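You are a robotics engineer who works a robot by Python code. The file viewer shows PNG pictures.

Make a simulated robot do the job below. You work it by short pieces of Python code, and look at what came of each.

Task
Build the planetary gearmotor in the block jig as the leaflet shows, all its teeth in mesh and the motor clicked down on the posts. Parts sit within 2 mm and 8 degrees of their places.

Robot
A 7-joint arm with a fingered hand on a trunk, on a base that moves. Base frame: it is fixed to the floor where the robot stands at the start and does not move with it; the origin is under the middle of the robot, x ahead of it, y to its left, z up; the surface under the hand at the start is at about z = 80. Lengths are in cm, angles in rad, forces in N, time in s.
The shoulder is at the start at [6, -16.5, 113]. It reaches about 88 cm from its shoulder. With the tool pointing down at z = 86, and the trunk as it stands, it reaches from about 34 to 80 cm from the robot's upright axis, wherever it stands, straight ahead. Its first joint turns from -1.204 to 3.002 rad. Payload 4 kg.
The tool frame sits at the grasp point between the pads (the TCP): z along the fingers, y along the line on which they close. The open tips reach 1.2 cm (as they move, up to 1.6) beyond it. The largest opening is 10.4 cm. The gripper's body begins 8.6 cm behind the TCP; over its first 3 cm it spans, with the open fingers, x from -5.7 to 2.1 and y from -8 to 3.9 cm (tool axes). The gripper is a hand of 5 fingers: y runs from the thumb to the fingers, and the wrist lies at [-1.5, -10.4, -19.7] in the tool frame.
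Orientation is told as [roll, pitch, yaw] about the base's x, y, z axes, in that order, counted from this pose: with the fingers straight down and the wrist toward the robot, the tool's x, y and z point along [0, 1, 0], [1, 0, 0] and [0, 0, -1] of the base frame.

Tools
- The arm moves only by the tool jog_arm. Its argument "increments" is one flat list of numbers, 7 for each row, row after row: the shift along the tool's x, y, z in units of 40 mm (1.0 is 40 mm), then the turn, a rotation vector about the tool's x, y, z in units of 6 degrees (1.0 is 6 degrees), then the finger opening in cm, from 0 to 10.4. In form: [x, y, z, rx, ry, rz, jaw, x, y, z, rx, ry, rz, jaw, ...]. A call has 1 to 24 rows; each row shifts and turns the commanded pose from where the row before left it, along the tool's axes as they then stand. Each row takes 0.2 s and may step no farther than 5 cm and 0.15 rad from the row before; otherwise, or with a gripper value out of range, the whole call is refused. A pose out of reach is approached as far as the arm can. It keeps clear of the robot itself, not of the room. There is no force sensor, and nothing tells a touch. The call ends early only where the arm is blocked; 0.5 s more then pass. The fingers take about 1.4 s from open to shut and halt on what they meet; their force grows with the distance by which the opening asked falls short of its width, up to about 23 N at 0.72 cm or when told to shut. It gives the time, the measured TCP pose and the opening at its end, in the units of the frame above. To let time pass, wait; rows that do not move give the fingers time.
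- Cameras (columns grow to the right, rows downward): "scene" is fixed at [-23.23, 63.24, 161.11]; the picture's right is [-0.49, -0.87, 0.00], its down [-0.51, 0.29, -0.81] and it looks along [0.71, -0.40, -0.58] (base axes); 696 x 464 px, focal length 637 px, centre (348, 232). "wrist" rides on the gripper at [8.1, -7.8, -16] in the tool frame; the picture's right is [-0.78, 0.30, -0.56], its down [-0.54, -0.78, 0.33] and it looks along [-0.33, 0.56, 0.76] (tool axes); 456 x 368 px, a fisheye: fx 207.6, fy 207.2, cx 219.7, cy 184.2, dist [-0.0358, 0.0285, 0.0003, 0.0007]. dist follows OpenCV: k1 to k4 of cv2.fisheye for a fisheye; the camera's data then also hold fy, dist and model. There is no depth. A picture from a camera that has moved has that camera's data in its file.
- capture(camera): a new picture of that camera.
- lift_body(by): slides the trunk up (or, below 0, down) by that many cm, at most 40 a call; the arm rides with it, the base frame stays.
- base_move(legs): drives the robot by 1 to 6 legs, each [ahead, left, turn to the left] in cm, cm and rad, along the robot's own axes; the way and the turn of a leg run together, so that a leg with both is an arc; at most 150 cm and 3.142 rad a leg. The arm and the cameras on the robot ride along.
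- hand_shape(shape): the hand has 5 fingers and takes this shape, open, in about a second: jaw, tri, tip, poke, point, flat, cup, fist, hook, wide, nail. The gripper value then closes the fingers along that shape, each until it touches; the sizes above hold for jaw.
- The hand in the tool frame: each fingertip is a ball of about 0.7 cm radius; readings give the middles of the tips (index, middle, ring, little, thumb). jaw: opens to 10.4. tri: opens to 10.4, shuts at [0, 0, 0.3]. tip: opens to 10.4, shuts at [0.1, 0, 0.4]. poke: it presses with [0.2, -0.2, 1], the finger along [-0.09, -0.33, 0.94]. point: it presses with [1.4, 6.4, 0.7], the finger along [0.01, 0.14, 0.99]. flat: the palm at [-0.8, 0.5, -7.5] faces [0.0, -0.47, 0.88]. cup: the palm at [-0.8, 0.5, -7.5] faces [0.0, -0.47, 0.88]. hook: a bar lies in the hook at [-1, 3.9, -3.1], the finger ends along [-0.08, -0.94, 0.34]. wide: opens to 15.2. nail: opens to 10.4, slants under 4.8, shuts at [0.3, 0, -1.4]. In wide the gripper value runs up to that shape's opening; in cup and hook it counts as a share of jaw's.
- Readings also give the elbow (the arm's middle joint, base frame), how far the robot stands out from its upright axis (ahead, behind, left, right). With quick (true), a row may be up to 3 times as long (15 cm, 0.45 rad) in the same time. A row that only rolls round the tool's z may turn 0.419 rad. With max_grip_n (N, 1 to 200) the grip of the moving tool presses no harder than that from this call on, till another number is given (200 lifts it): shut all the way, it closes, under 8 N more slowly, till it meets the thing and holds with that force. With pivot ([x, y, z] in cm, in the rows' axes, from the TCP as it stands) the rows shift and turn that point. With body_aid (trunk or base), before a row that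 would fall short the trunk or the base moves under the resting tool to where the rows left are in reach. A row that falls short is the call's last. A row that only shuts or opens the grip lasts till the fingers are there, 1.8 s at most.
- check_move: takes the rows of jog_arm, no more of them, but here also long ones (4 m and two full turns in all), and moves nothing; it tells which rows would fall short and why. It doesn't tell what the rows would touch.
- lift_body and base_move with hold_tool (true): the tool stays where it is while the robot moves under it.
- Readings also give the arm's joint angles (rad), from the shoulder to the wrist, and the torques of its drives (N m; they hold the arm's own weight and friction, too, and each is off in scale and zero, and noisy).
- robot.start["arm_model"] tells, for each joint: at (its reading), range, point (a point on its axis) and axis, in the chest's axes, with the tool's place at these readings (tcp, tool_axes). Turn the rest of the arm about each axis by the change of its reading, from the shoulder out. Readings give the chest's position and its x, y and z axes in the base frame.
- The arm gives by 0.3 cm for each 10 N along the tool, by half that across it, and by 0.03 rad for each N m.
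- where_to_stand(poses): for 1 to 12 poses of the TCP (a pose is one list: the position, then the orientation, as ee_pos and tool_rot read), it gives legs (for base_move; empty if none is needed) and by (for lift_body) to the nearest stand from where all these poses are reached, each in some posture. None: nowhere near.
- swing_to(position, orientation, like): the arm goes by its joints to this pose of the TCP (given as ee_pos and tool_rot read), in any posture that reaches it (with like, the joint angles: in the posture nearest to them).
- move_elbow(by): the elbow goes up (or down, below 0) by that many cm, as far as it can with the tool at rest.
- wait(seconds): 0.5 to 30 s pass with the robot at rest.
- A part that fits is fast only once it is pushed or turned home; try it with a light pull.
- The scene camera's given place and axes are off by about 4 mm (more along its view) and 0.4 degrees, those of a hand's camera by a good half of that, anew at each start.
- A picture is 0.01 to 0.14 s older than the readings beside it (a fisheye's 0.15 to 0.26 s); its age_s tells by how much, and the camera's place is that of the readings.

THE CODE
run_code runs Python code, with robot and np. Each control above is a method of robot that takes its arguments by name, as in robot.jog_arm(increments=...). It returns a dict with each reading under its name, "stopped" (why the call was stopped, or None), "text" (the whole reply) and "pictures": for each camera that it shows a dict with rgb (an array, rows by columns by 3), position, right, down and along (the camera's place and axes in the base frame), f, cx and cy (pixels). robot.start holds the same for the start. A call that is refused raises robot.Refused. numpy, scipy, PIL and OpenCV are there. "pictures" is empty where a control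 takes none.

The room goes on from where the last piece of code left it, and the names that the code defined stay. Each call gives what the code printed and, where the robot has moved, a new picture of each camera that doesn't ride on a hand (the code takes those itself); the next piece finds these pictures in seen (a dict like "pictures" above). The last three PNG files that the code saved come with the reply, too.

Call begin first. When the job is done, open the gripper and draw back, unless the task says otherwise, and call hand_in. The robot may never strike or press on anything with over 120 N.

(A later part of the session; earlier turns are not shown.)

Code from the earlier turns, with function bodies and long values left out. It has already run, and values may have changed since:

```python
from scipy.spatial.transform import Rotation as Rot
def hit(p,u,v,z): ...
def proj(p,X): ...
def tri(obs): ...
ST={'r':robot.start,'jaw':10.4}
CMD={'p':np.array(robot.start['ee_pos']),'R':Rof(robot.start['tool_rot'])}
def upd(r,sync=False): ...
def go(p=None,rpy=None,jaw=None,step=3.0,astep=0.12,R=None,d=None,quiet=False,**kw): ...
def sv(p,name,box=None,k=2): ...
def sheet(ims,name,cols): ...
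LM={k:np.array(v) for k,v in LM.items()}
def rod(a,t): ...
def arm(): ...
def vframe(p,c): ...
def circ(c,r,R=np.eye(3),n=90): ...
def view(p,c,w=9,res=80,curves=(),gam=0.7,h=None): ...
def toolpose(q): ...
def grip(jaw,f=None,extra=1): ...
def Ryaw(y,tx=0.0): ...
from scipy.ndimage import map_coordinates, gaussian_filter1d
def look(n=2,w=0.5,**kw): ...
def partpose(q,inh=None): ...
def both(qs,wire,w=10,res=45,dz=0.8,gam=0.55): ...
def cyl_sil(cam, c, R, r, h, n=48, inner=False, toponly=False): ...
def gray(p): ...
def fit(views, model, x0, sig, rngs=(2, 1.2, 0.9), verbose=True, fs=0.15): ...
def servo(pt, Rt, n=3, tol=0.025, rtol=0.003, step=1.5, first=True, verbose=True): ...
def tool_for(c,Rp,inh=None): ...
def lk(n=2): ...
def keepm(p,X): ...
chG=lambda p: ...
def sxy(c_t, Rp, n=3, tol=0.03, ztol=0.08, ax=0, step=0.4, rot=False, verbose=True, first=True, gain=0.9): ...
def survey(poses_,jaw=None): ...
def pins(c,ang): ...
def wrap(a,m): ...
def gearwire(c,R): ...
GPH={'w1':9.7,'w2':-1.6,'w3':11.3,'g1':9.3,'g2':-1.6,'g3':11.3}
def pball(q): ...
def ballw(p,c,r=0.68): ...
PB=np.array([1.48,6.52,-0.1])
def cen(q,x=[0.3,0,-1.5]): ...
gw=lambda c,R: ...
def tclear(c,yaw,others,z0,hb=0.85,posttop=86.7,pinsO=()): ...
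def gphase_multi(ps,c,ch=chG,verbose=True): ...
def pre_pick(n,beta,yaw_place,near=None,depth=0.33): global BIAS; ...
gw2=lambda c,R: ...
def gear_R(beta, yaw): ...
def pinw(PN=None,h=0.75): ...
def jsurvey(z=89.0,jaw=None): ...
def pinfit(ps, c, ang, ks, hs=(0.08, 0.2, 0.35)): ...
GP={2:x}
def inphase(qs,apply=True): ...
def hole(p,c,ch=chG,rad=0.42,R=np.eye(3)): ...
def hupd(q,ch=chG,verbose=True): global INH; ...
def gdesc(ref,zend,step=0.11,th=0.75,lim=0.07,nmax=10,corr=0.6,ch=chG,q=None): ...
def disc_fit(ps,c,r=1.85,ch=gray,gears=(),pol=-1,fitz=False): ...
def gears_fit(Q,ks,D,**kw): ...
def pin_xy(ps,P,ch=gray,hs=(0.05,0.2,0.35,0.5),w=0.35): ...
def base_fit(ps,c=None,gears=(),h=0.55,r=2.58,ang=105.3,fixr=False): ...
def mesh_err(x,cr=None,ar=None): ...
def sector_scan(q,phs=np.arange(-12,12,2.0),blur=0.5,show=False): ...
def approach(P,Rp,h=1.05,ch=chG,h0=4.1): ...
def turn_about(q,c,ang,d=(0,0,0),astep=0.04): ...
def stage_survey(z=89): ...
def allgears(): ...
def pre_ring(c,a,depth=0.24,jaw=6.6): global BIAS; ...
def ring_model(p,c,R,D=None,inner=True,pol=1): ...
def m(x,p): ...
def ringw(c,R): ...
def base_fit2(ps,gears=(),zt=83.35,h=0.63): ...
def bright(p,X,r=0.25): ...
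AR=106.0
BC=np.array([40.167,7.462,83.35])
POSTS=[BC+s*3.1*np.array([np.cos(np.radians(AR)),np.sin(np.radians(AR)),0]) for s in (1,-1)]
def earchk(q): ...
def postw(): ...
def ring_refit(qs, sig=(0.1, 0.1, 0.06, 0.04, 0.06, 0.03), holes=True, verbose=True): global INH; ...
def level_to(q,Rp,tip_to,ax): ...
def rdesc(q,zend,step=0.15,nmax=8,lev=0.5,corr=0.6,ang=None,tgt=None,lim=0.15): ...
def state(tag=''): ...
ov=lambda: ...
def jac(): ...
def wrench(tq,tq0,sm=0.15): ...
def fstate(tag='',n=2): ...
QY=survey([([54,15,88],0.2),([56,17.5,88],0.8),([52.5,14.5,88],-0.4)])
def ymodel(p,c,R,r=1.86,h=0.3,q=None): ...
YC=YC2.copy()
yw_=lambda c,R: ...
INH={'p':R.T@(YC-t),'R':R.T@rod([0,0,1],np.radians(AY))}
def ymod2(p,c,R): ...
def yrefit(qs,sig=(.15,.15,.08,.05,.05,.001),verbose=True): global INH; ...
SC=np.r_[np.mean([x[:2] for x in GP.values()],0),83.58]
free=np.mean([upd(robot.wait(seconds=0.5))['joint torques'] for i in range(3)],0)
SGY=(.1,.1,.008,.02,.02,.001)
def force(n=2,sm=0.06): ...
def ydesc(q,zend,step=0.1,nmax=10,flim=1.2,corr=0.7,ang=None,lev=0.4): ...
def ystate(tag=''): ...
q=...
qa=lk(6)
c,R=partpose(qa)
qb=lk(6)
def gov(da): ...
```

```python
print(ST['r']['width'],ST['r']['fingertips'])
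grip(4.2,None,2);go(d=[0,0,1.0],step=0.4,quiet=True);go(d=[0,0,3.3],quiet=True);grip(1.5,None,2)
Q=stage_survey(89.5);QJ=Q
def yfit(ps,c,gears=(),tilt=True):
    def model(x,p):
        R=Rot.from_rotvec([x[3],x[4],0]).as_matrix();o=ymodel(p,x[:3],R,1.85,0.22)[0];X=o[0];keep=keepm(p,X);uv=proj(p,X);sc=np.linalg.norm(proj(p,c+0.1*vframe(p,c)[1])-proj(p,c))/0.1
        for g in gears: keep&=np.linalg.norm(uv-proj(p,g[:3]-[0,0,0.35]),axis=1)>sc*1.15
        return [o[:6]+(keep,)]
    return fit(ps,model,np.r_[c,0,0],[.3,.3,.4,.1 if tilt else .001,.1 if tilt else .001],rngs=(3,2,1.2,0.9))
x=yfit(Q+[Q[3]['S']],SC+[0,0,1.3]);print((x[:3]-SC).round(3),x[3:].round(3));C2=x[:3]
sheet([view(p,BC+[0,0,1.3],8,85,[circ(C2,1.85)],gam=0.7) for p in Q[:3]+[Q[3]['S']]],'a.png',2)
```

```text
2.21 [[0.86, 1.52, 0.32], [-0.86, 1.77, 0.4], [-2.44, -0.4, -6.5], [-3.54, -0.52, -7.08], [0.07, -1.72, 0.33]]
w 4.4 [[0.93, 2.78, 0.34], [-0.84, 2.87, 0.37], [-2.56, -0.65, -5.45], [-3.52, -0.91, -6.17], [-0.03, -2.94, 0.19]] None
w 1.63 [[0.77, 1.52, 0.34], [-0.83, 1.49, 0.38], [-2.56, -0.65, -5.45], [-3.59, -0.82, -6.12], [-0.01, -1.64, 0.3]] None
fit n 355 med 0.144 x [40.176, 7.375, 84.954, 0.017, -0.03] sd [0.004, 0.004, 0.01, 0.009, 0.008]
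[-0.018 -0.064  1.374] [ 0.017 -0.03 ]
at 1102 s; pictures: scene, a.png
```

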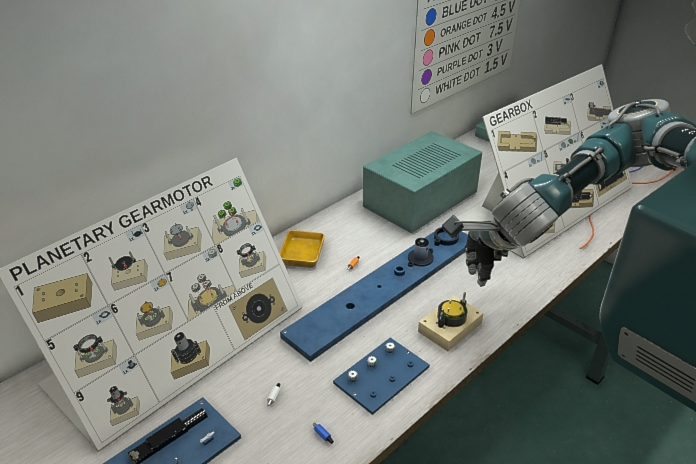

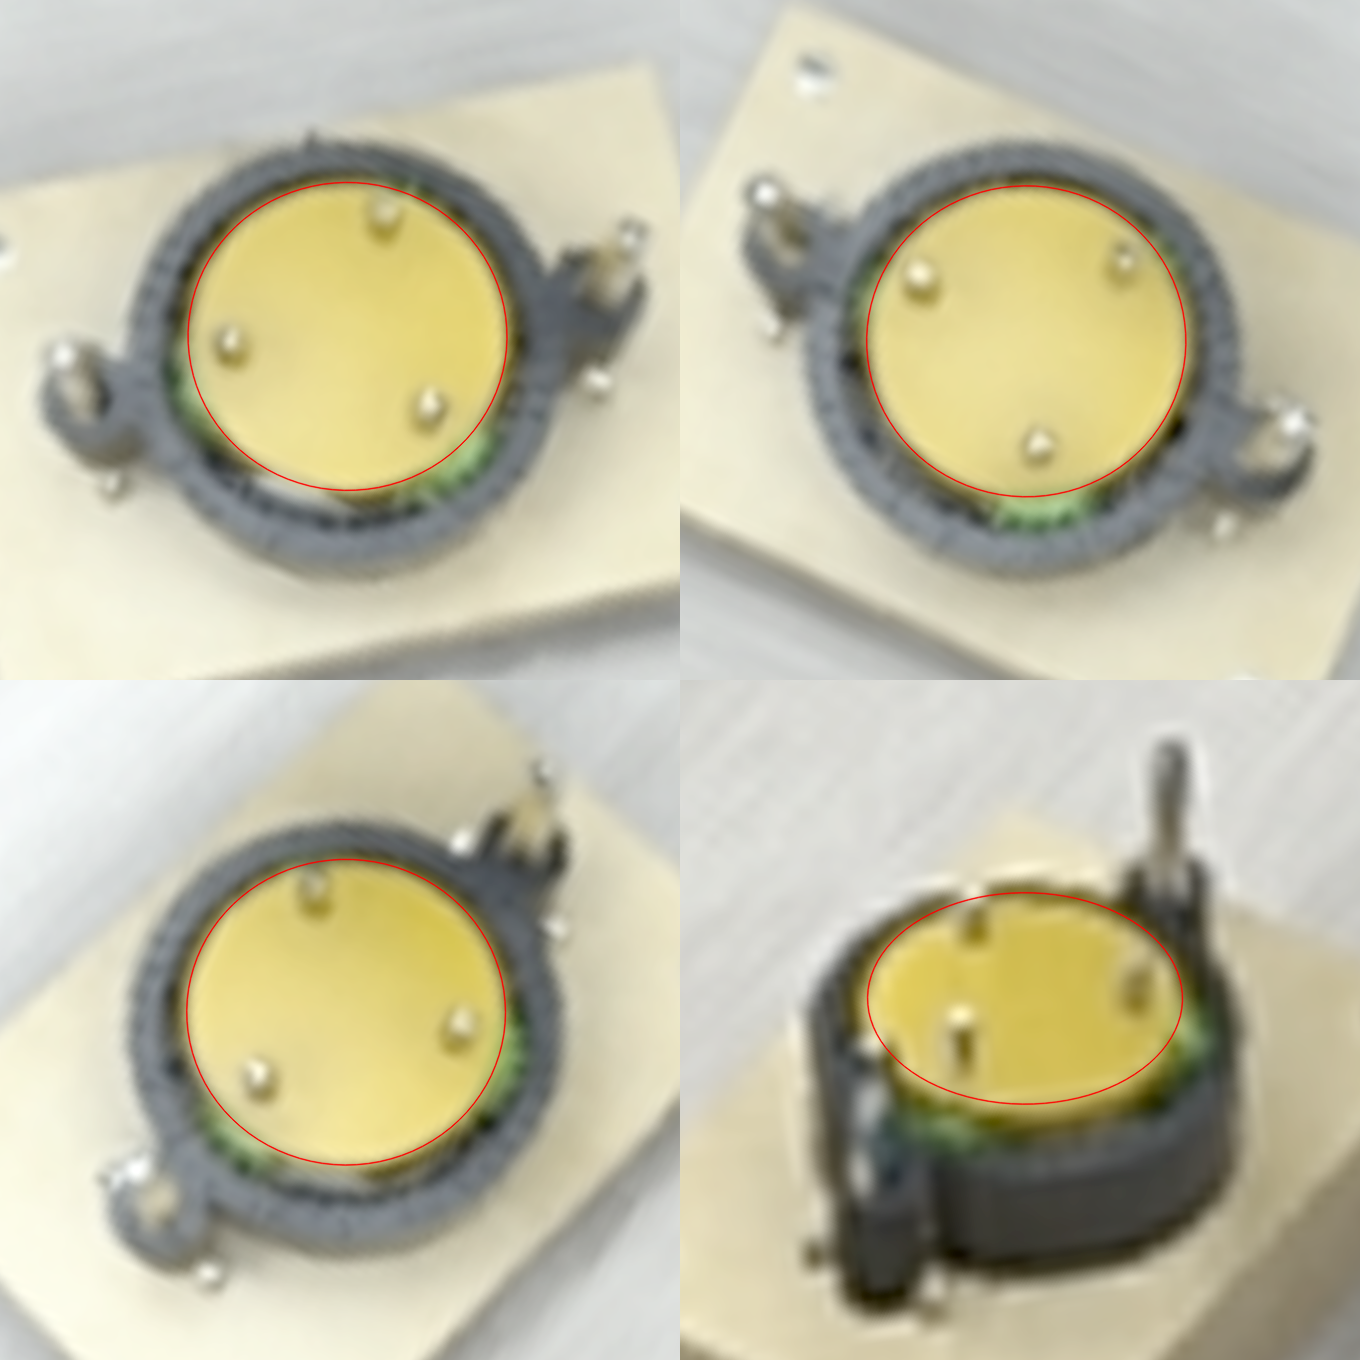

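```python
chY2=lambda p:(1.6*p['rgb'][...,0].astype(float)-0.6*p['rgb'][...,1]-p['rgb'][...,2])
def yfit(ps,c,gears=(),tilt=True,ch=chY2):
    def model(x,p):
        R=Rot.from_rotvec([x[3],x[4],0]).as_matrix();X,T,N=cyl_sil(p['position'],x[:3],R,x[5],0.22,n=72);keep=keepm(p,X);uv=proj(p,X);sc=np.linalg.norm(proj(p,c+0.1*vframe(p,c)[1])-proj(p,c))/0.1
        for g in gears: keep&=np.linalg.norm(uv-proj(p,g[:3]-[0,0,0.35]),axis=1)>sc*1.15
        return [(X,T,N,-1,ch,5,keep)]
    return fit(ps,model,np.r_[c,0,0,1.85],[.3,.3,.4,.1 if tilt else .001,.1 if tilt else .001,0.03],rngs=(2,1.2,0.9))
x=yfit(Q+[Q[3]['S']],C2);x=yfit(Q,C2);xt=yfit(QY+[QY[1]['S']],YC)
go([40,10,92],R=Ryaw(0.267),quiet=True)
upd(robot.hand_shape(shape='point'));ST['jaw']=10.4
Rp_=Ryaw(0.267);G=C2.copy()
go(G+[0,0,5]-Rp_@PB,R=Rp_,quiet=True);q=look(2);BIAS={'p':CMD['p']-toolpose(q)[0],'R':CMD['R']@toolpose(q)[1].T}
q=servo(G+[0,0,1.3]-Rp_@PB,Rp_,n=1,tol=0.07,rtol=0.02,step=1.0);arm()
q=lk(3);sheet([view(p,G+[0,0,1],10,70,[ballw(p,pball(q))],gam=0.7) for p in (q,q['S'])],'a.png',2)
```

```text
fit n 356 med 0.109 x [40.219, 7.369, 84.858, 0.028, 0.025, 1.874] sd [0.004, 0.003, 0.011, 0.007, 0.008, 0.002]
fit n 288 med 0.105 x [40.214, 7.37, 84.875, 0.027, 0.017, 1.872] sd [0.005, 0.004, 0.016, 0.01, 0.012, 0.003]
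fit n 288 med 0.087 x [52.864, 19.784, 82.969, -0.002, -0.004, 1.852] sd [0.005, 0.003, 0.011, 0.007, 0.007, 0.003]
  err [-0.057 -0.048 -0.175] [-0.0054 -0.0049  0.0053]
  err [0.006 0.031 0.029] [-0.0026  0.0018 -0.0043]
q [1.199, 0.764, -1.901, 2.47, 0.298, -1.562, 1.775] elbow [36.31, -29.12, 111.18] wrist [2.420e+01 1.000e-01 1.058e+02] clear leaflet/wall [28.4 57.6]
at 1111 s; pictures: scene, a.png
```

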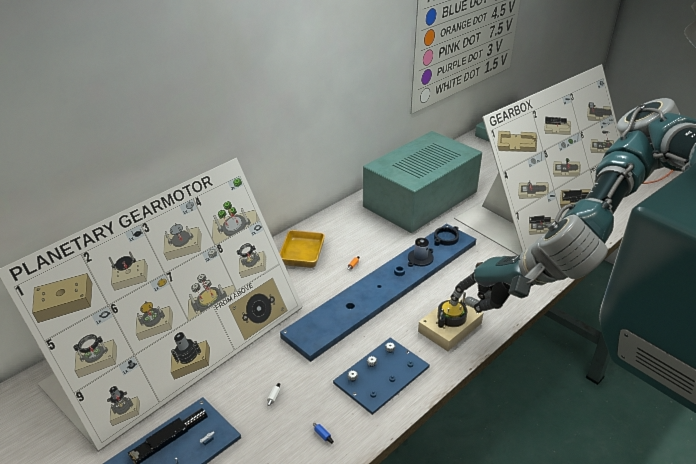

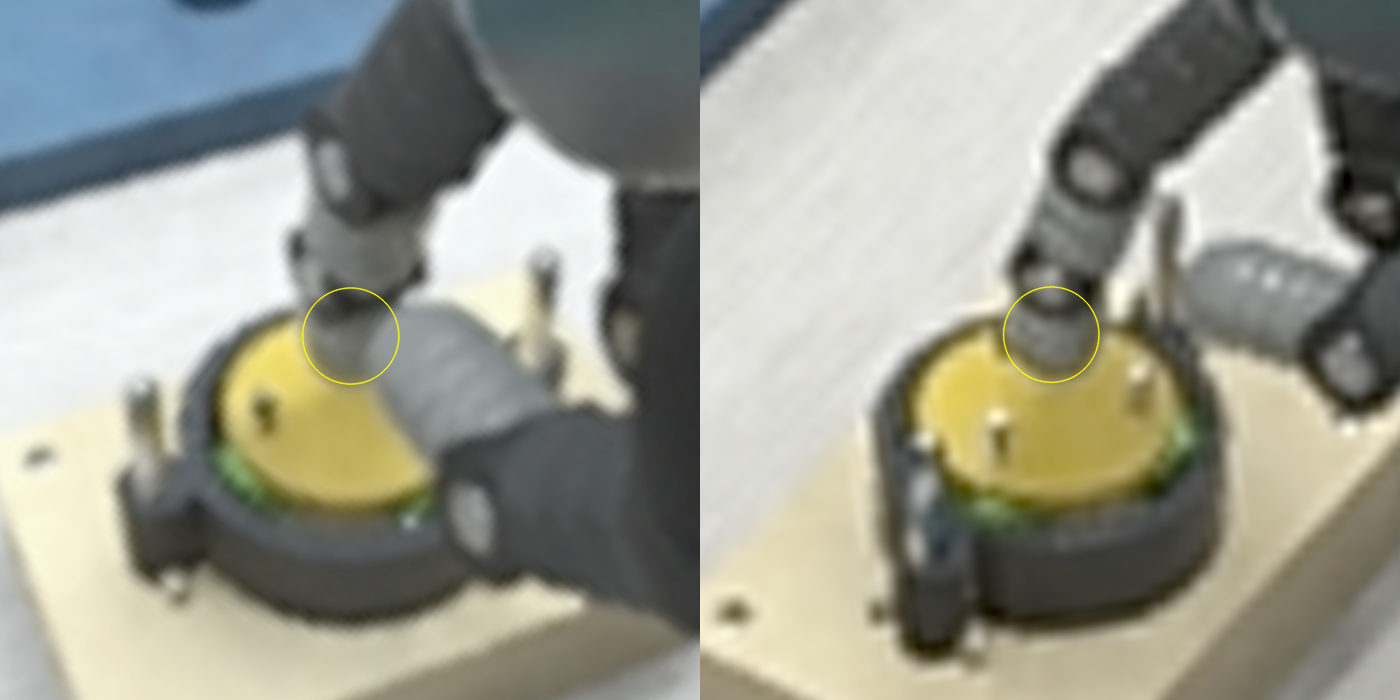

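```python
C2=np.array([40.217,7.37,84.86]);G=C2.copy()
free=np.mean([upd(robot.wait(seconds=0.5))['joint torques'] for i in range(2)],0)
for dz in (0.35,0.25,0.1,0.1,0.1,0.1,0.1,0.1):
    e=G-pball(q);go(d=[e[0]*0.6,e[1]*0.6,-dz],quiet=True);w=force(1,0.3);q=look(1,0)
    print((pball(q)-G).round(3),'cmd-z',round(CMD['p'][2]-toolpose(q)[0][2],2),ST['r']['fingertips'][0],w[:3].round(1))
    if w[2]>3: break
go(d=[0,0,0.6],step=0.2,quiet=True);go(d=[0,0,5],quiet=True)
go([43,8,92],quiet=True);upd(robot.hand_shape(shape='tri'));ST['jaw']=10.4;grip(1.5,5,3)
Q=stage_survey(89.5);QJ=Q
x=yfit(Q+[Q[3]['S']],C2);C2=x[:3];print(pinfit(Q,C2,108,(0,1,2)))
```

```text
[ 0.014 -0.025  1.075] cmd-z 0.6 [1.46, 6.29, 0.02] [-0.2  0.7  0.2]
[-0.034 -0.005  0.913] cmd-z 0.52 [1.46, 6.29, 0.02] [-0.4 -0.7  0. ]
[-0.039  0.071  0.787] cmd-z 0.53 [1.46, 6.29, 0.02] [ 0.5  0.7 -0.9]
[0.1   0.002 0.717] cmd-z 0.51 [1.46, 6.29, 0.02] [-0.4  0.9 -0.1]
[0.03  0.025 0.569] cmd-z 0.56 [1.46, 6.29, 0.02] [-0.1 -0.4  0. ]
[-0.007  0.031  0.524] cmd-z 0.5 [1.46, 6.29, 0.02] [-0.1  1.  -0.1]
[ 0.01  -0.021  0.431] cmd-z 0.48 [1.39, 6.27, 0.01] [-0.6  1.2  1.7]
[-0.003 -0.021  0.406] cmd-z 0.41 [1.39, 6.32, -0.1] [ 0.8 -0.4  2. ]
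w 1.66 [[0.88, 1.45, 0.37], [-0.92, 1.37, 0.37], [-2.45, -0.71, -5.64], [-3.66, -0.75, -6.16], [-0.06, -1.5, 0.31]] None
fit n 359 med 0.1 x [40.089, 7.347, 84.89, 0.03, 0.013, 1.865] sd [0.004, 0.003, 0.009, 0.006, 0.007, 0.002]
[np.float64(109.5), np.float64(101.0), np.float64(102.0)]
at 1135 s; pictures: scene
```

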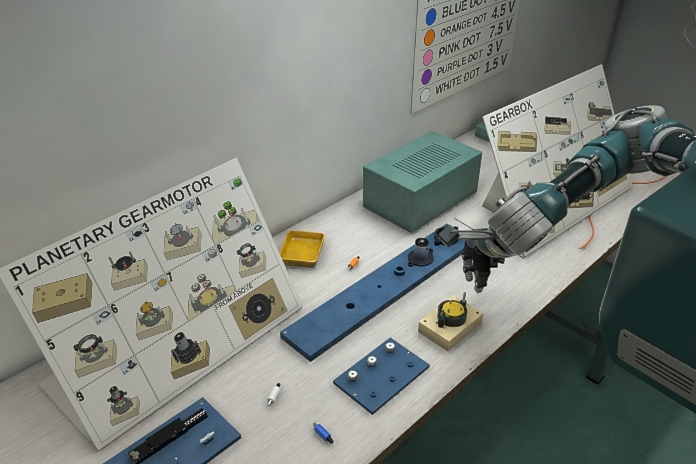

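```python
def post_fit(ps,z=86.6):
    global POSTS,BC,AR
    T=[]
    for P in POSTS:
        X=np.r_[P[:2],z]
        for it in range(2):
            ob=[bright(p,X) for p in ps];X=np.mean([hit(*o,z) for o in ob],0)
        T.append(X)
    c=(T[0]+T[1])/2;a=np.degrees(np.arctan2(*(T[0]-T[1])[1::-1]));print('posts',c.round(3),round(a,2),np.linalg.norm(T[0]-T[1]).round(3));return c,a
def stack_fit(ps,ztop=84.4,gears=()):
    def model(x,p):
        c=np.r_[x[:2],x[3]];X,T,N=cyl_sil(p['position'],c,np.eye(3),x[2],x[3]-82.72,n=72);keep=keepm(p,X);a=np.degrees(np.arctan2(N[:,1],N[:,0]));keep&=np.abs(wrap(a-AR,180))>25
        return [(X,T,N,1,gray,10,keep)]
    return fit(ps,model,np.r_[BC[:2],2.58,ztop],[.2,.2,0.03,0.2])
cp,ap=post_fit(Q);xs=stack_fit(Q)
def pins_fit(ps,c,R,ang,ch=chG,ks=(0,1,2),hs=(0.03,0.15,0.3)):
    # joint fit of the pin angle, from the dark feet of the pins
    angs=ang+np.arange(-10,10.1,0.25);F=np.zeros((len(ks),len(angs)))
    for p in ps:
        g=ch(p)
        for j,k in enumerate(ks):
            t=np.radians(angs+120*k)
            for h in hs:
                for r in (1.27,1.35,1.43):
                    uv=proj(p,c+np.c_[r*np.cos(t),r*np.sin(t),0*t+h]@R.T);v=map_coordinates(g,[uv[:,1],uv[:,0]],order=3);F[j]+=v/np.percentile(v,85)
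    F=gaussian_filter1d(F,8,axis=1,mode='nearest');print('pin angles',angs[F.argmin(1)],angs[F.sum(0).argmin()]);return angs[F.sum(0).argmin()]
R2_=Rot.from_rotvec([x[3],x[4],0]).as_matrix();TH2=pins_fit(Q,C2,R2_,104)
PN=[C2+R2_@P for P in pins(np.zeros(3),TH2)]
sheet([view(p,BC+[0,0,1.5],8,85,[circ(C2,1.86,R2_)]+pinw(),gam=0.9) for p in Q],'a.png',2)
```

```text
posts [40.146  7.382 86.6  ] 105.44 6.214
fit n 207 med 0.111 x [40.161, 7.4, 2.596, 84.489] sd [0.005, 0.004, 0.005, 0.024]
pin angles [109.   100.75 102.5 ] 107.75
at 1135 s; pictures: a.png
```

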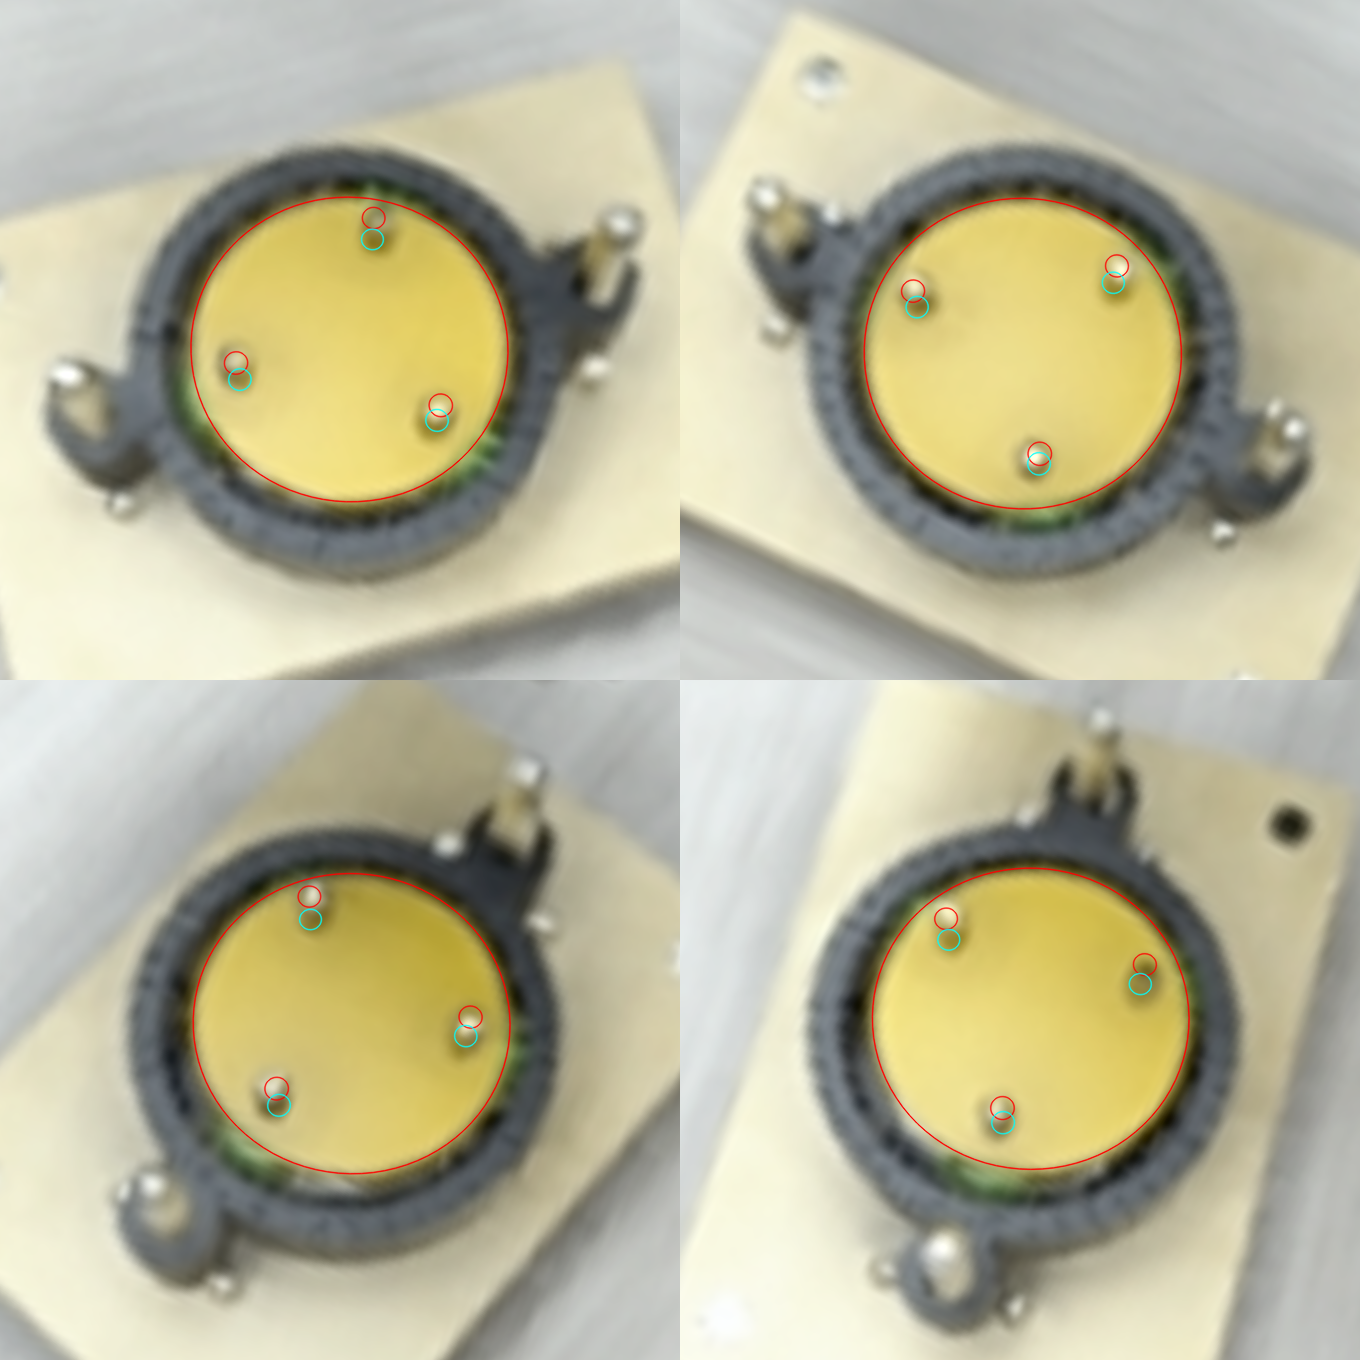

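```python
BC=np.array([40.152,7.39,83.35]);AR=105.45;POSTS=[BC+s*3.1*np.array([np.cos(np.radians(AR)),np.sin(np.radians(AR)),0]) for s in (1,-1)]
def pin_tips(ps,PN,ks,h=0.72):
    o={}
    for k in ks:
        X=PN[k]+[0,0,h]
        for it in range(2):
            ob=[bright(p,X,0.22) for p in ps];H=np.array([hit(*b,X[2]) for b in ob]);X=H.mean(0)
        o[k]=X-[0,0,h];d=o[k]-C2;print('pin',k,o[k].round(3),'spread',H.std(0)[:2].round(3),'r',np.hypot(*d[:2]).round(3),'ang',round((np.degrees(np.arctan2(d[1],d[0]))-120*k)%360,1))
    return o
C2[2]=84.87;PN=pins(C2,106.5);pt_=pin_tips(Q,PN,(0,1,2))
print('yaw | per pin k: post, gear k+1, gear k+2, pin')
for yw in np.arange(-0.9,1.81,0.1):
    s='%5.1f '%yw
    for k in range(3):
        a=tclear(PN[k],yw,[PN[(k+1)%3]],C2[2],hb=0.97,posttop=86.6,pinsO=[PN[(k+1)%3],PN[(k+2)%3]]);b=tclear(PN[k],yw,[PN[(k+2)%3]],C2[2],hb=0.97)
        s+='| %5.2f %5.2f %5.2f %5.2f '%(a[0],a[1],b[1],a[2])
    print(s)
go([41,12,90],R=Ryaw(0.3),quiet=True)
QW=survey([([42,18,86.5],0.3),([44,22,86.5],1.0),([40.5,18,86.5],-0.4),([43,27,87],1.0)],jaw=1.5)
for n in ('w1','w2','w3'):
    ps=[p for p in QW if keepm(p,LM[n][None])[0]];X=tri([(p,*proj(p,hole(p,LM[n])[0])) for p in ps])[0];print(n,len(ps),(X-LM[n]).round(3),GPH[n]);GPH[n]=gphase_multi(ps,X,gray);LM[n]=np.r_[X[:2],82.21]
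sheet([view(p,LM[n],2.6,140,gearwire(LM[n],rod([0,0,1],np.radians(GPH[n]))),gam=1) for n in ('w1','w2','w3') for p in QW],'a.png',4)
```

```text
pin 0 [39.747  8.664 84.87 ] spread [0.008 0.018] r 1.361 ang 104.6
pin 1 [39.102  6.343 84.87 ] spread [0.034 0.085] r 1.408 ang 105.5
pin 2 [41.416  7.001 84.87 ] spread [0.013 0.019] r 1.371 ang 105.4
yaw | per pin k: post, gear k+1, gear k+2, pin
 -0.9 | -0.21 -0.35 -0.32  0.25 | -0.07 -0.09  0.30  0.58 |  0.26 -0.50  0.69 -0.27 
 -0.8 | -0.05 -0.25 -0.21  0.40 |  0.04 -0.18  0.43  0.48 |  0.42 -0.50  0.55 -0.33 
 -0.7 |  0.11 -0.16 -0.23  0.39 | -0.16 -0.27  0.57  0.37 |  0.57 -0.50  0.41 -0.33 
 -0.6 |  0.26 -0.07 -0.34  0.24 | -0.33 -0.36  0.71  0.23 |  0.70 -0.50  0.27 -0.25 
 -0.5 |  0.40  0.03 -0.38  0.13 | -0.43 -0.38  0.70  0.10 |  0.80 -0.50  0.13 -0.12 
 -0.4 |  0.54  0.15 -0.38 -0.01 | -0.42 -0.38  0.57  0.01 |  0.91 -0.50 -0.05  0.04 
 -0.3 |  0.67  0.27 -0.38 -0.04 | -0.31 -0.38  0.44 -0.05 |  1.03 -0.42 -0.22  0.21 
 -0.2 |  0.81  0.40 -0.38 -0.05 | -0.13 -0.38  0.31 -0.05 |  1.16 -0.27 -0.38  0.27 
 -0.1 |  0.91  0.53 -0.38 -0.01 |  0.07 -0.38  0.19 -0.03 |  1.29 -0.10 -0.49  0.09 
 -0.0 |  0.78  0.66 -0.38  0.07 |  0.25 -0.38  0.07  0.10 |  1.42  0.08 -0.50 -0.07 
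  0.1 |  0.65  0.75 -0.37  0.19 |  0.42 -0.36 -0.04  0.21 |  1.55  0.23 -0.50 -0.22 
  0.2 |  0.52  0.61 -0.30  0.33 |  0.57 -0.27 -0.14  0.34 |  1.57  0.37 -0.50 -0.31 
  0.3 |  0.39  0.48 -0.20  0.46 |  0.70 -0.17 -0.22  0.44 |  1.43  0.51 -0.50 -0.34 
  0.4 |  0.26  0.34 -0.12  0.55 |  0.81 -0.29 -0.32  0.30 |  1.27  0.65 -0.50 -0.29 
  0.5 |  0.13  0.20 -0.02  0.66 |  0.92 -0.37 -0.38  0.16 |  1.10  0.76 -0.50 -0.18 
  0.6 |  0.00  0.04  0.10  0.72 |  1.03 -0.38 -0.38  0.05 |  0.92  0.63 -0.50 -0.04 
  0.7 | -0.12 -0.14  0.22  0.54 |  1.16 -0.38 -0.38 -0.05 |  0.74  0.50 -0.47  0.13 
  0.8 | -0.23 -0.31  0.34  0.35 |  1.03 -0.38 -0.38 -0.05 |  0.52  0.37 -0.34  0.31 
  0.9 | -0.33 -0.45  0.47  0.17 |  0.86 -0.38 -0.38 -0.05 |  0.29  0.24 -0.18  0.49 
  1.0 | -0.46 -0.50  0.60  0.00 |  0.73 -0.38 -0.38  0.02 |  0.07  0.12 -0.00  0.68 
  1.1 | -0.58 -0.50  0.73 -0.15 |  0.66 -0.38 -0.38  0.13 | -0.14  0.01  0.16  0.69 
  1.2 | -0.73 -0.50  0.68 -0.27 |  0.64 -0.34 -0.32  0.26 | -0.34 -0.10  0.30  0.57 
  1.3 | -0.74 -0.50  0.54 -0.34 |  0.68 -0.24 -0.20  0.41 | -0.50 -0.18  0.44  0.48 
  1.4 | -0.65 -0.50  0.40 -0.33 |  0.79 -0.16 -0.24  0.38 | -0.58 -0.27  0.58  0.37 
  1.5 | -0.49 -0.50  0.26 -0.24 |  0.94 -0.07 -0.34  0.24 | -0.53 -0.36  0.72  0.22 
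  1.6 | -0.31 -0.50  0.12 -0.11 |  0.76  0.04 -0.38  0.12 | -0.38 -0.38  0.69  0.10 
  1.7 | -0.13 -0.50 -0.06  0.05 |  0.54  0.16 -0.38 -0.01 | -0.19 -0.38  0.56  0.00 
  1.8 | -0.00 -0.41 -0.23  0.22 |  0.31  0.28 -0.38 -0.04 |  0.02 -0.38  0.43 -0.05 
w1 4 [0.045 0.02  0.001] 9.7
    [10.   9.7  9.8  9.4] [18.9  7.  29.9 10.8] -> 9.8
w2 4 [-0.002  0.002 -0.007] -1.6
    [-1.9 -1.6 -2.  -0.8] [16.3 12.9 17.9 11.3] -> -1.7
w3 4 [-0.011 -0.003  0.016] 11.3
    [11.2 11.9 11.3 11.7] [10.5 13.8  7.9 15.1] -> 11.6
at 1148 s; pictures: scene, a.png
```

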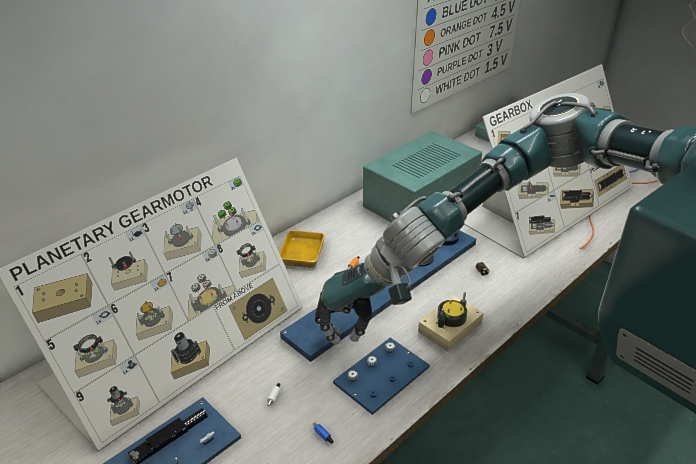

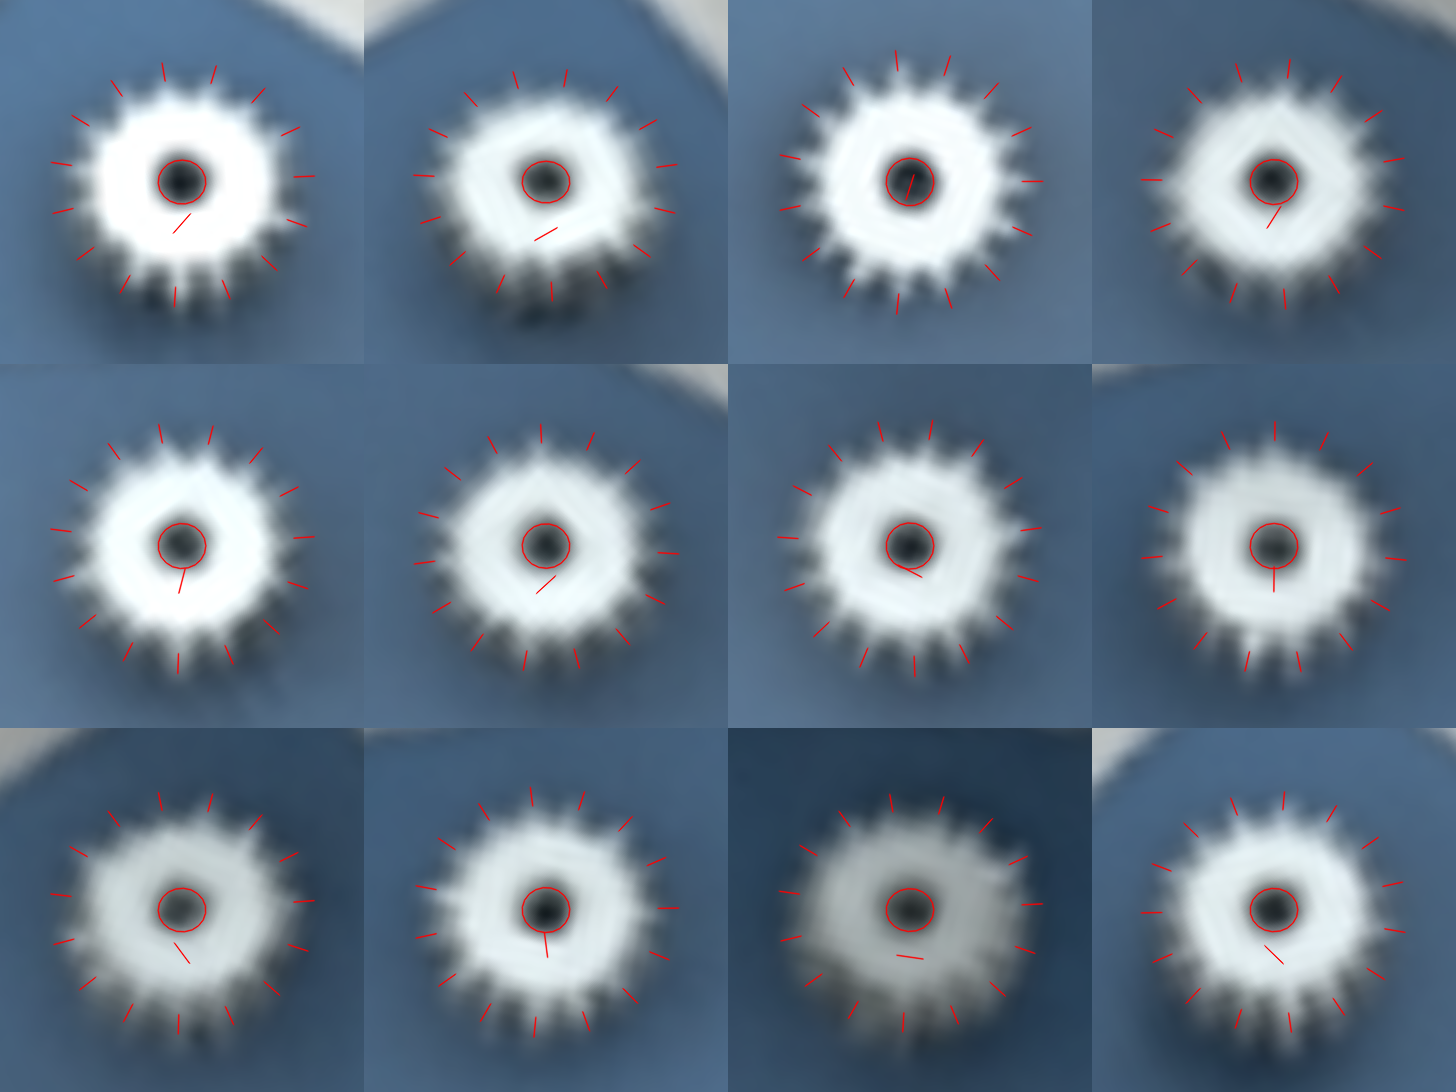

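```python
C2=np.array([40.095,7.345,84.87]);TH2=105.2;PN=pins(C2,TH2);PN[0]=0.5*(PN[0]+pt_[0]);PN[2]=0.5*(PN[2]+pt_[2]);print(np.round(PN,3))
BETA=21.7
def do_pick(n,beta,yaw_place,near=None,depth=0.27):
    global INH
    tp,Rg=pre_pick(n,beta,yaw_place,near,depth)
    grip(1.8,5,1);grip(0,5,3);q0=lk(4);c=LM[n];t,R=toolpose(q0)
    INH={'p':R.T@(c-t),'R':R.T@rod([0,0,1],np.radians(GPH[n]))};hupd(q0)
    go(d=[0,0,0.9],step=0.3,quiet=True);go(d=[0,0,0.9],step=0.5,quiet=True);q1=lk(6);hupd(q1);print(ST['r']['width'],ST['r']['fingertips'])
    inphase([q0,q1],False)
    return q0,q1
q0,q1=do_pick('w3',BETA,0.3,near=0.45)
sheet(both([q0,q1],gw2,w=4.5,res=130,dz=0,gam=0.8),'a.png',2);arm();
```

```text
[[39.744  8.656 84.87 ]
 [39.144  6.387 84.87 ]
 [41.408  7.001 84.87 ]]
pick yaw 0.543
  err [-0.028 -0.045 -0.041] [ 0.0064  0.002  -0.0014]
w 1.67 [[0.92, 1.68, 0.36], [-0.92, 1.66, 0.46], [-2.47, -0.74, -5.58], [-3.6, -0.83, -6.25], [0.01, -1.55, 0.33]] None
w 1.01 [[0.91, 1.2, 0.39], [-0.77, 1.24, 0.3], [-2.48, -0.65, -6.17], [-3.57, -0.62, -6.66], [0.07, -1.29, 0.34]] None
  inh [ 0.204  0.192 -0.07 ] 49.1 2.4
  inh [ 0.166  0.234 -0.07 ] 43.9 2.3
1.07 [[0.91, 1.2, 0.39], [-0.93, 1.06, 0.37], [-2.49, -0.49, -6.42], [-3.7, -0.6, -6.87], [0.07, -1.29, 0.34]]
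  in-hand phase [-0.9 -6.2] [0.063 0.06 ] -> -3.5
q [1.236, 0.372, -1.798, 1.998, 0.482, -1.318, 1.503] elbow [40.26, -16.33, 110.58] wrist [ 31.4  13.7 103.8] clear leaflet/wall [22.4 47.4]
at 1159 s; pictures: scene, a.png
```

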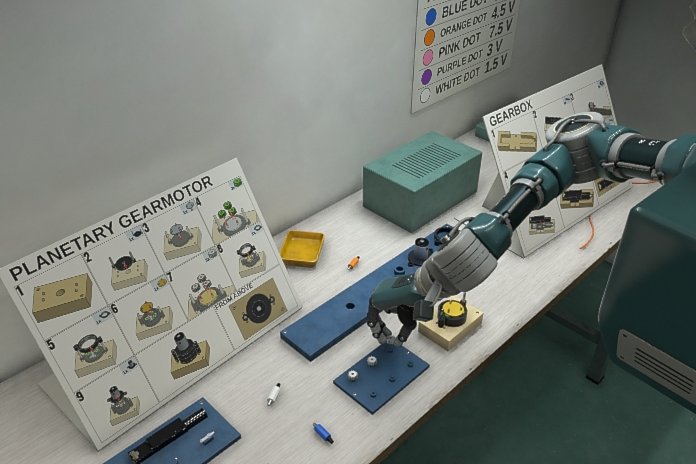

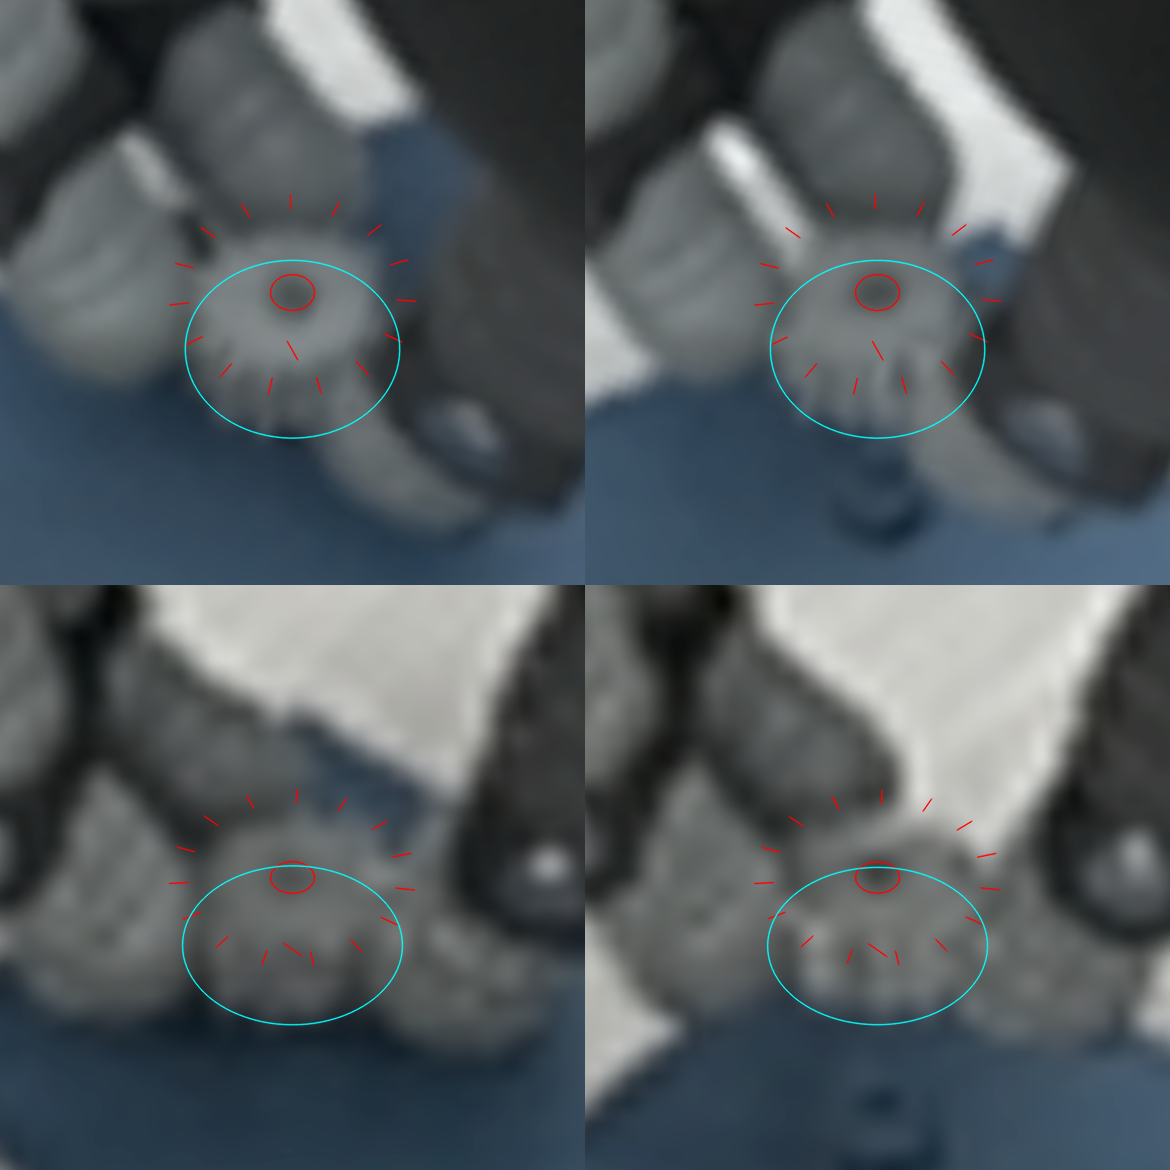

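```python
def phase_trip(yaw,pos=(41.5,-1,89.2)):
    go(d=[0,0,2],step=0.8,quiet=True);go([40,17,89.4],R=Ryaw(yaw),step=1.5,astep=0.08,quiet=True)
    go(pos,step=1.8,quiet=True);qa=lk(6);hupd(qa)
    go(d=[0,-1,0],step=1.5,quiet=True);qb=lk(6);hupd(qb);inphase([qa,qb],True);return qa,qb
qa,qb=phase_trip(0.3)
Rp=gear_R(BETA,0.3)
def to_pin(P,Rp,q):
    pt,Rt=tool_for(P+[0,0,0.75+3.2],Rp);t,R=toolpose(q);b=CMD['p']-t
    go(pt+b,R=CMD['R']@R.T@Rt,step=1.5,astep=0.08,quiet=True)
    q=sxy(P+[0,0,3.0],Rp,n=1,tol=0.06,ax=0.75,rot=True);hupd(q);return lk(3)
def approach(P,Rp,q,h=1.05):
    for hh in (2.2,1.45):
        c,R=partpose(q);e=P+[0,0,hh]-(c-0.75*R[:,2]);go(d=e*[0.8,0.8,1],step=0.5,quiet=True);q=look(2);hupd(q);c,R=partpose(q);print('  tip',(c-0.75*R[:,2]-P).round(3),ST['r']['joint torques'])
    q=sxy(P+[0,0,h],Rp,n=2,tol=0.04,ax=0.75,gain=0.75)
    q=lk(4);hupd(q);c,R=partpose(q);print('tip',(c-0.75*R[:,2]-P).round(3),'tilt',R[:2,2].round(3),'phase',round(np.degrees(np.arctan2(R[1,0],R[0,0]))%24,1),ST['r']['width'],ST['r']['joint torques'])
    return q
qh=to_pin(PN[1],Rp,qb);q=approach(PN[1],Rp,qh)
sheet([view(p,C2+[0,0,0.8],7,100,pinw()+gw(*partpose(w))+[circ(C2,1.86)],gam=0.7) for w in (qh,q) for p in (w,w['S'])],'a.png',2)
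```

```text
inh [ 0.124  0.133 -0.069] -43.0 9.0
  inh [ 0.196  0.147 -0.069] -42.7 7.7
  in-hand phase [-4.7 -6.5] [0.066 0.048] -> -5.5
hand yaw 0.396
  err [-0.193 -0.002 -0.197] [0.001 0.002 0.004]
  err [ 0.007 -0.025 -0.029] [0.001 0.001 0.004]
  inh [ 0.087  0.155 -0.068] -34.4 10.8
  inh [ 0.122  0.108 -0.068] -44.7 9.7
  tip [-0.113 -0.024  2.139] [10.63, 1.73, 4.35, 2.65, -0.87, -0.08, 0.11]
  inh [ 0.122  0.113 -0.068] -39.3 8.8
  tip [ 0.073 -0.019  1.461] [10.02, 1.63, 4.4, 2.93, -0.77, -0.09, 0.13]
  err [-0.075  0.016 -0.406] [0.    0.002 0.004]
  err [-0.095 -0.115  0.013] [-0.001  0.002  0.003]
  err [ 0.015 -0.021  0.003] [-0.001  0.002  0.003]
  inh [ 0.118  0.144 -0.068] -41.8 8.7
tip [0.027 0.024 1.072] tilt [-0.002 -0.001] phase 21.5 0.52 [10.38, 1.56, 4.66, 2.97, -0.82, -0.09, 0.13]
at 1176 s; pictures: scene, a.png
```

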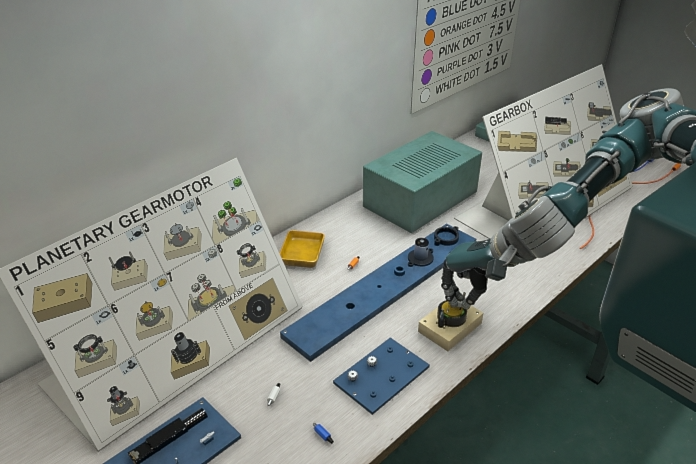

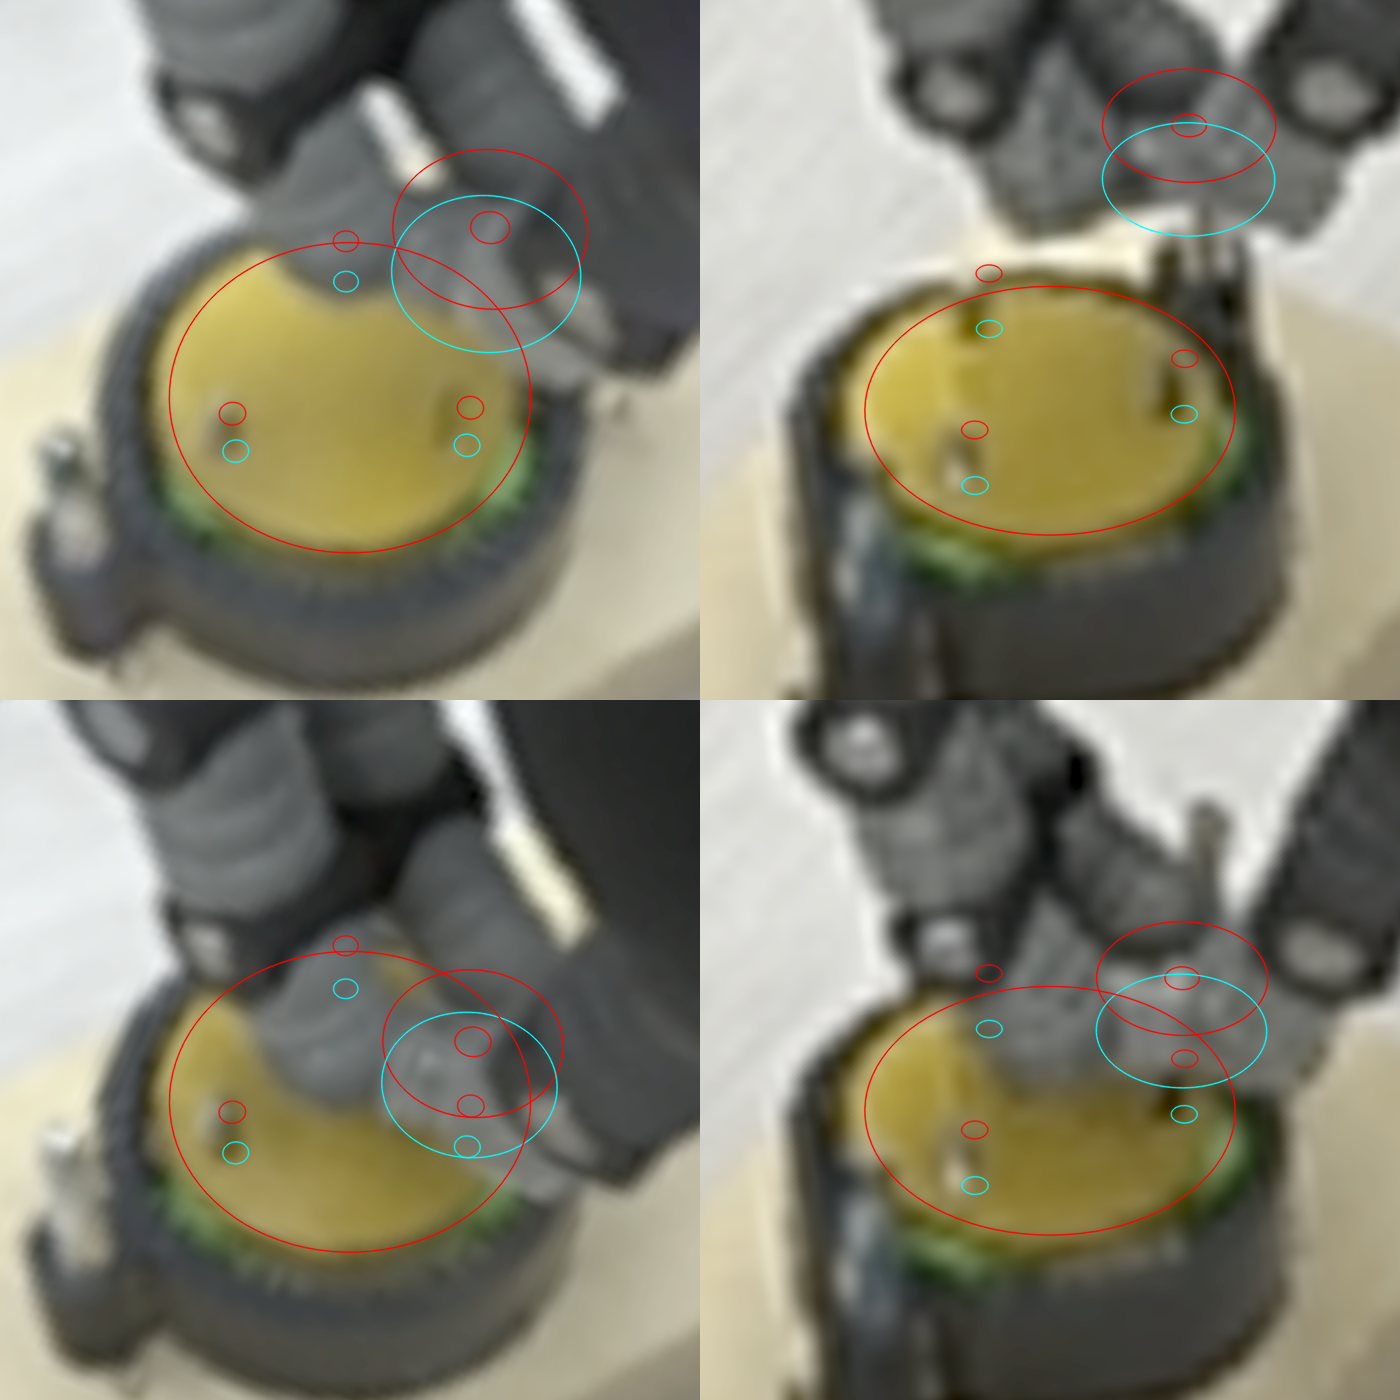

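```python
print(ST['r']['fingertips'])
ims=[]
for w in (q1,qa,qb,q):
    ims.append(view(w,cen(w,[0.2,0,0.1]),4.5,100,gam=0.6))
for w in (q1,qa,qb,q):
    ims.append(view(w['S'],cen(w,[0.2,0,0.1]),4.5,100,gam=0.6))
sheet(ims,'a.png',4)
sv(q['S'],'b.png',(300,230,540,420),k=6)
for w in (qa,qb,qh,q): print(w['ft'][0],w['ft'][1],w['ft'][4])
```

```text
[[0.82, 1.02, 0.38], [-0.88, 0.8, 0.24], [-2.53, -0.69, -6.21], [-3.66, -0.69, -6.68], [-0.08, -0.77, 0.2]]
[0.87, 1.16, 0.38] [-0.77, 0.79, 0.38] [-0.02, -0.83, 0.2]
[0.72, 1.11, 0.38] [-0.91, 0.85, 0.35] [0.02, -0.69, 0.22]
[0.82, 1.02, 0.38] [-0.92, 0.78, 0.33] [-0.2, -0.65, 0.13]
[0.82, 1.02, 0.38] [-0.88, 0.8, 0.24] [-0.08, -0.77, 0.2]
at 1176 s; pictures: a.png, b.png
```

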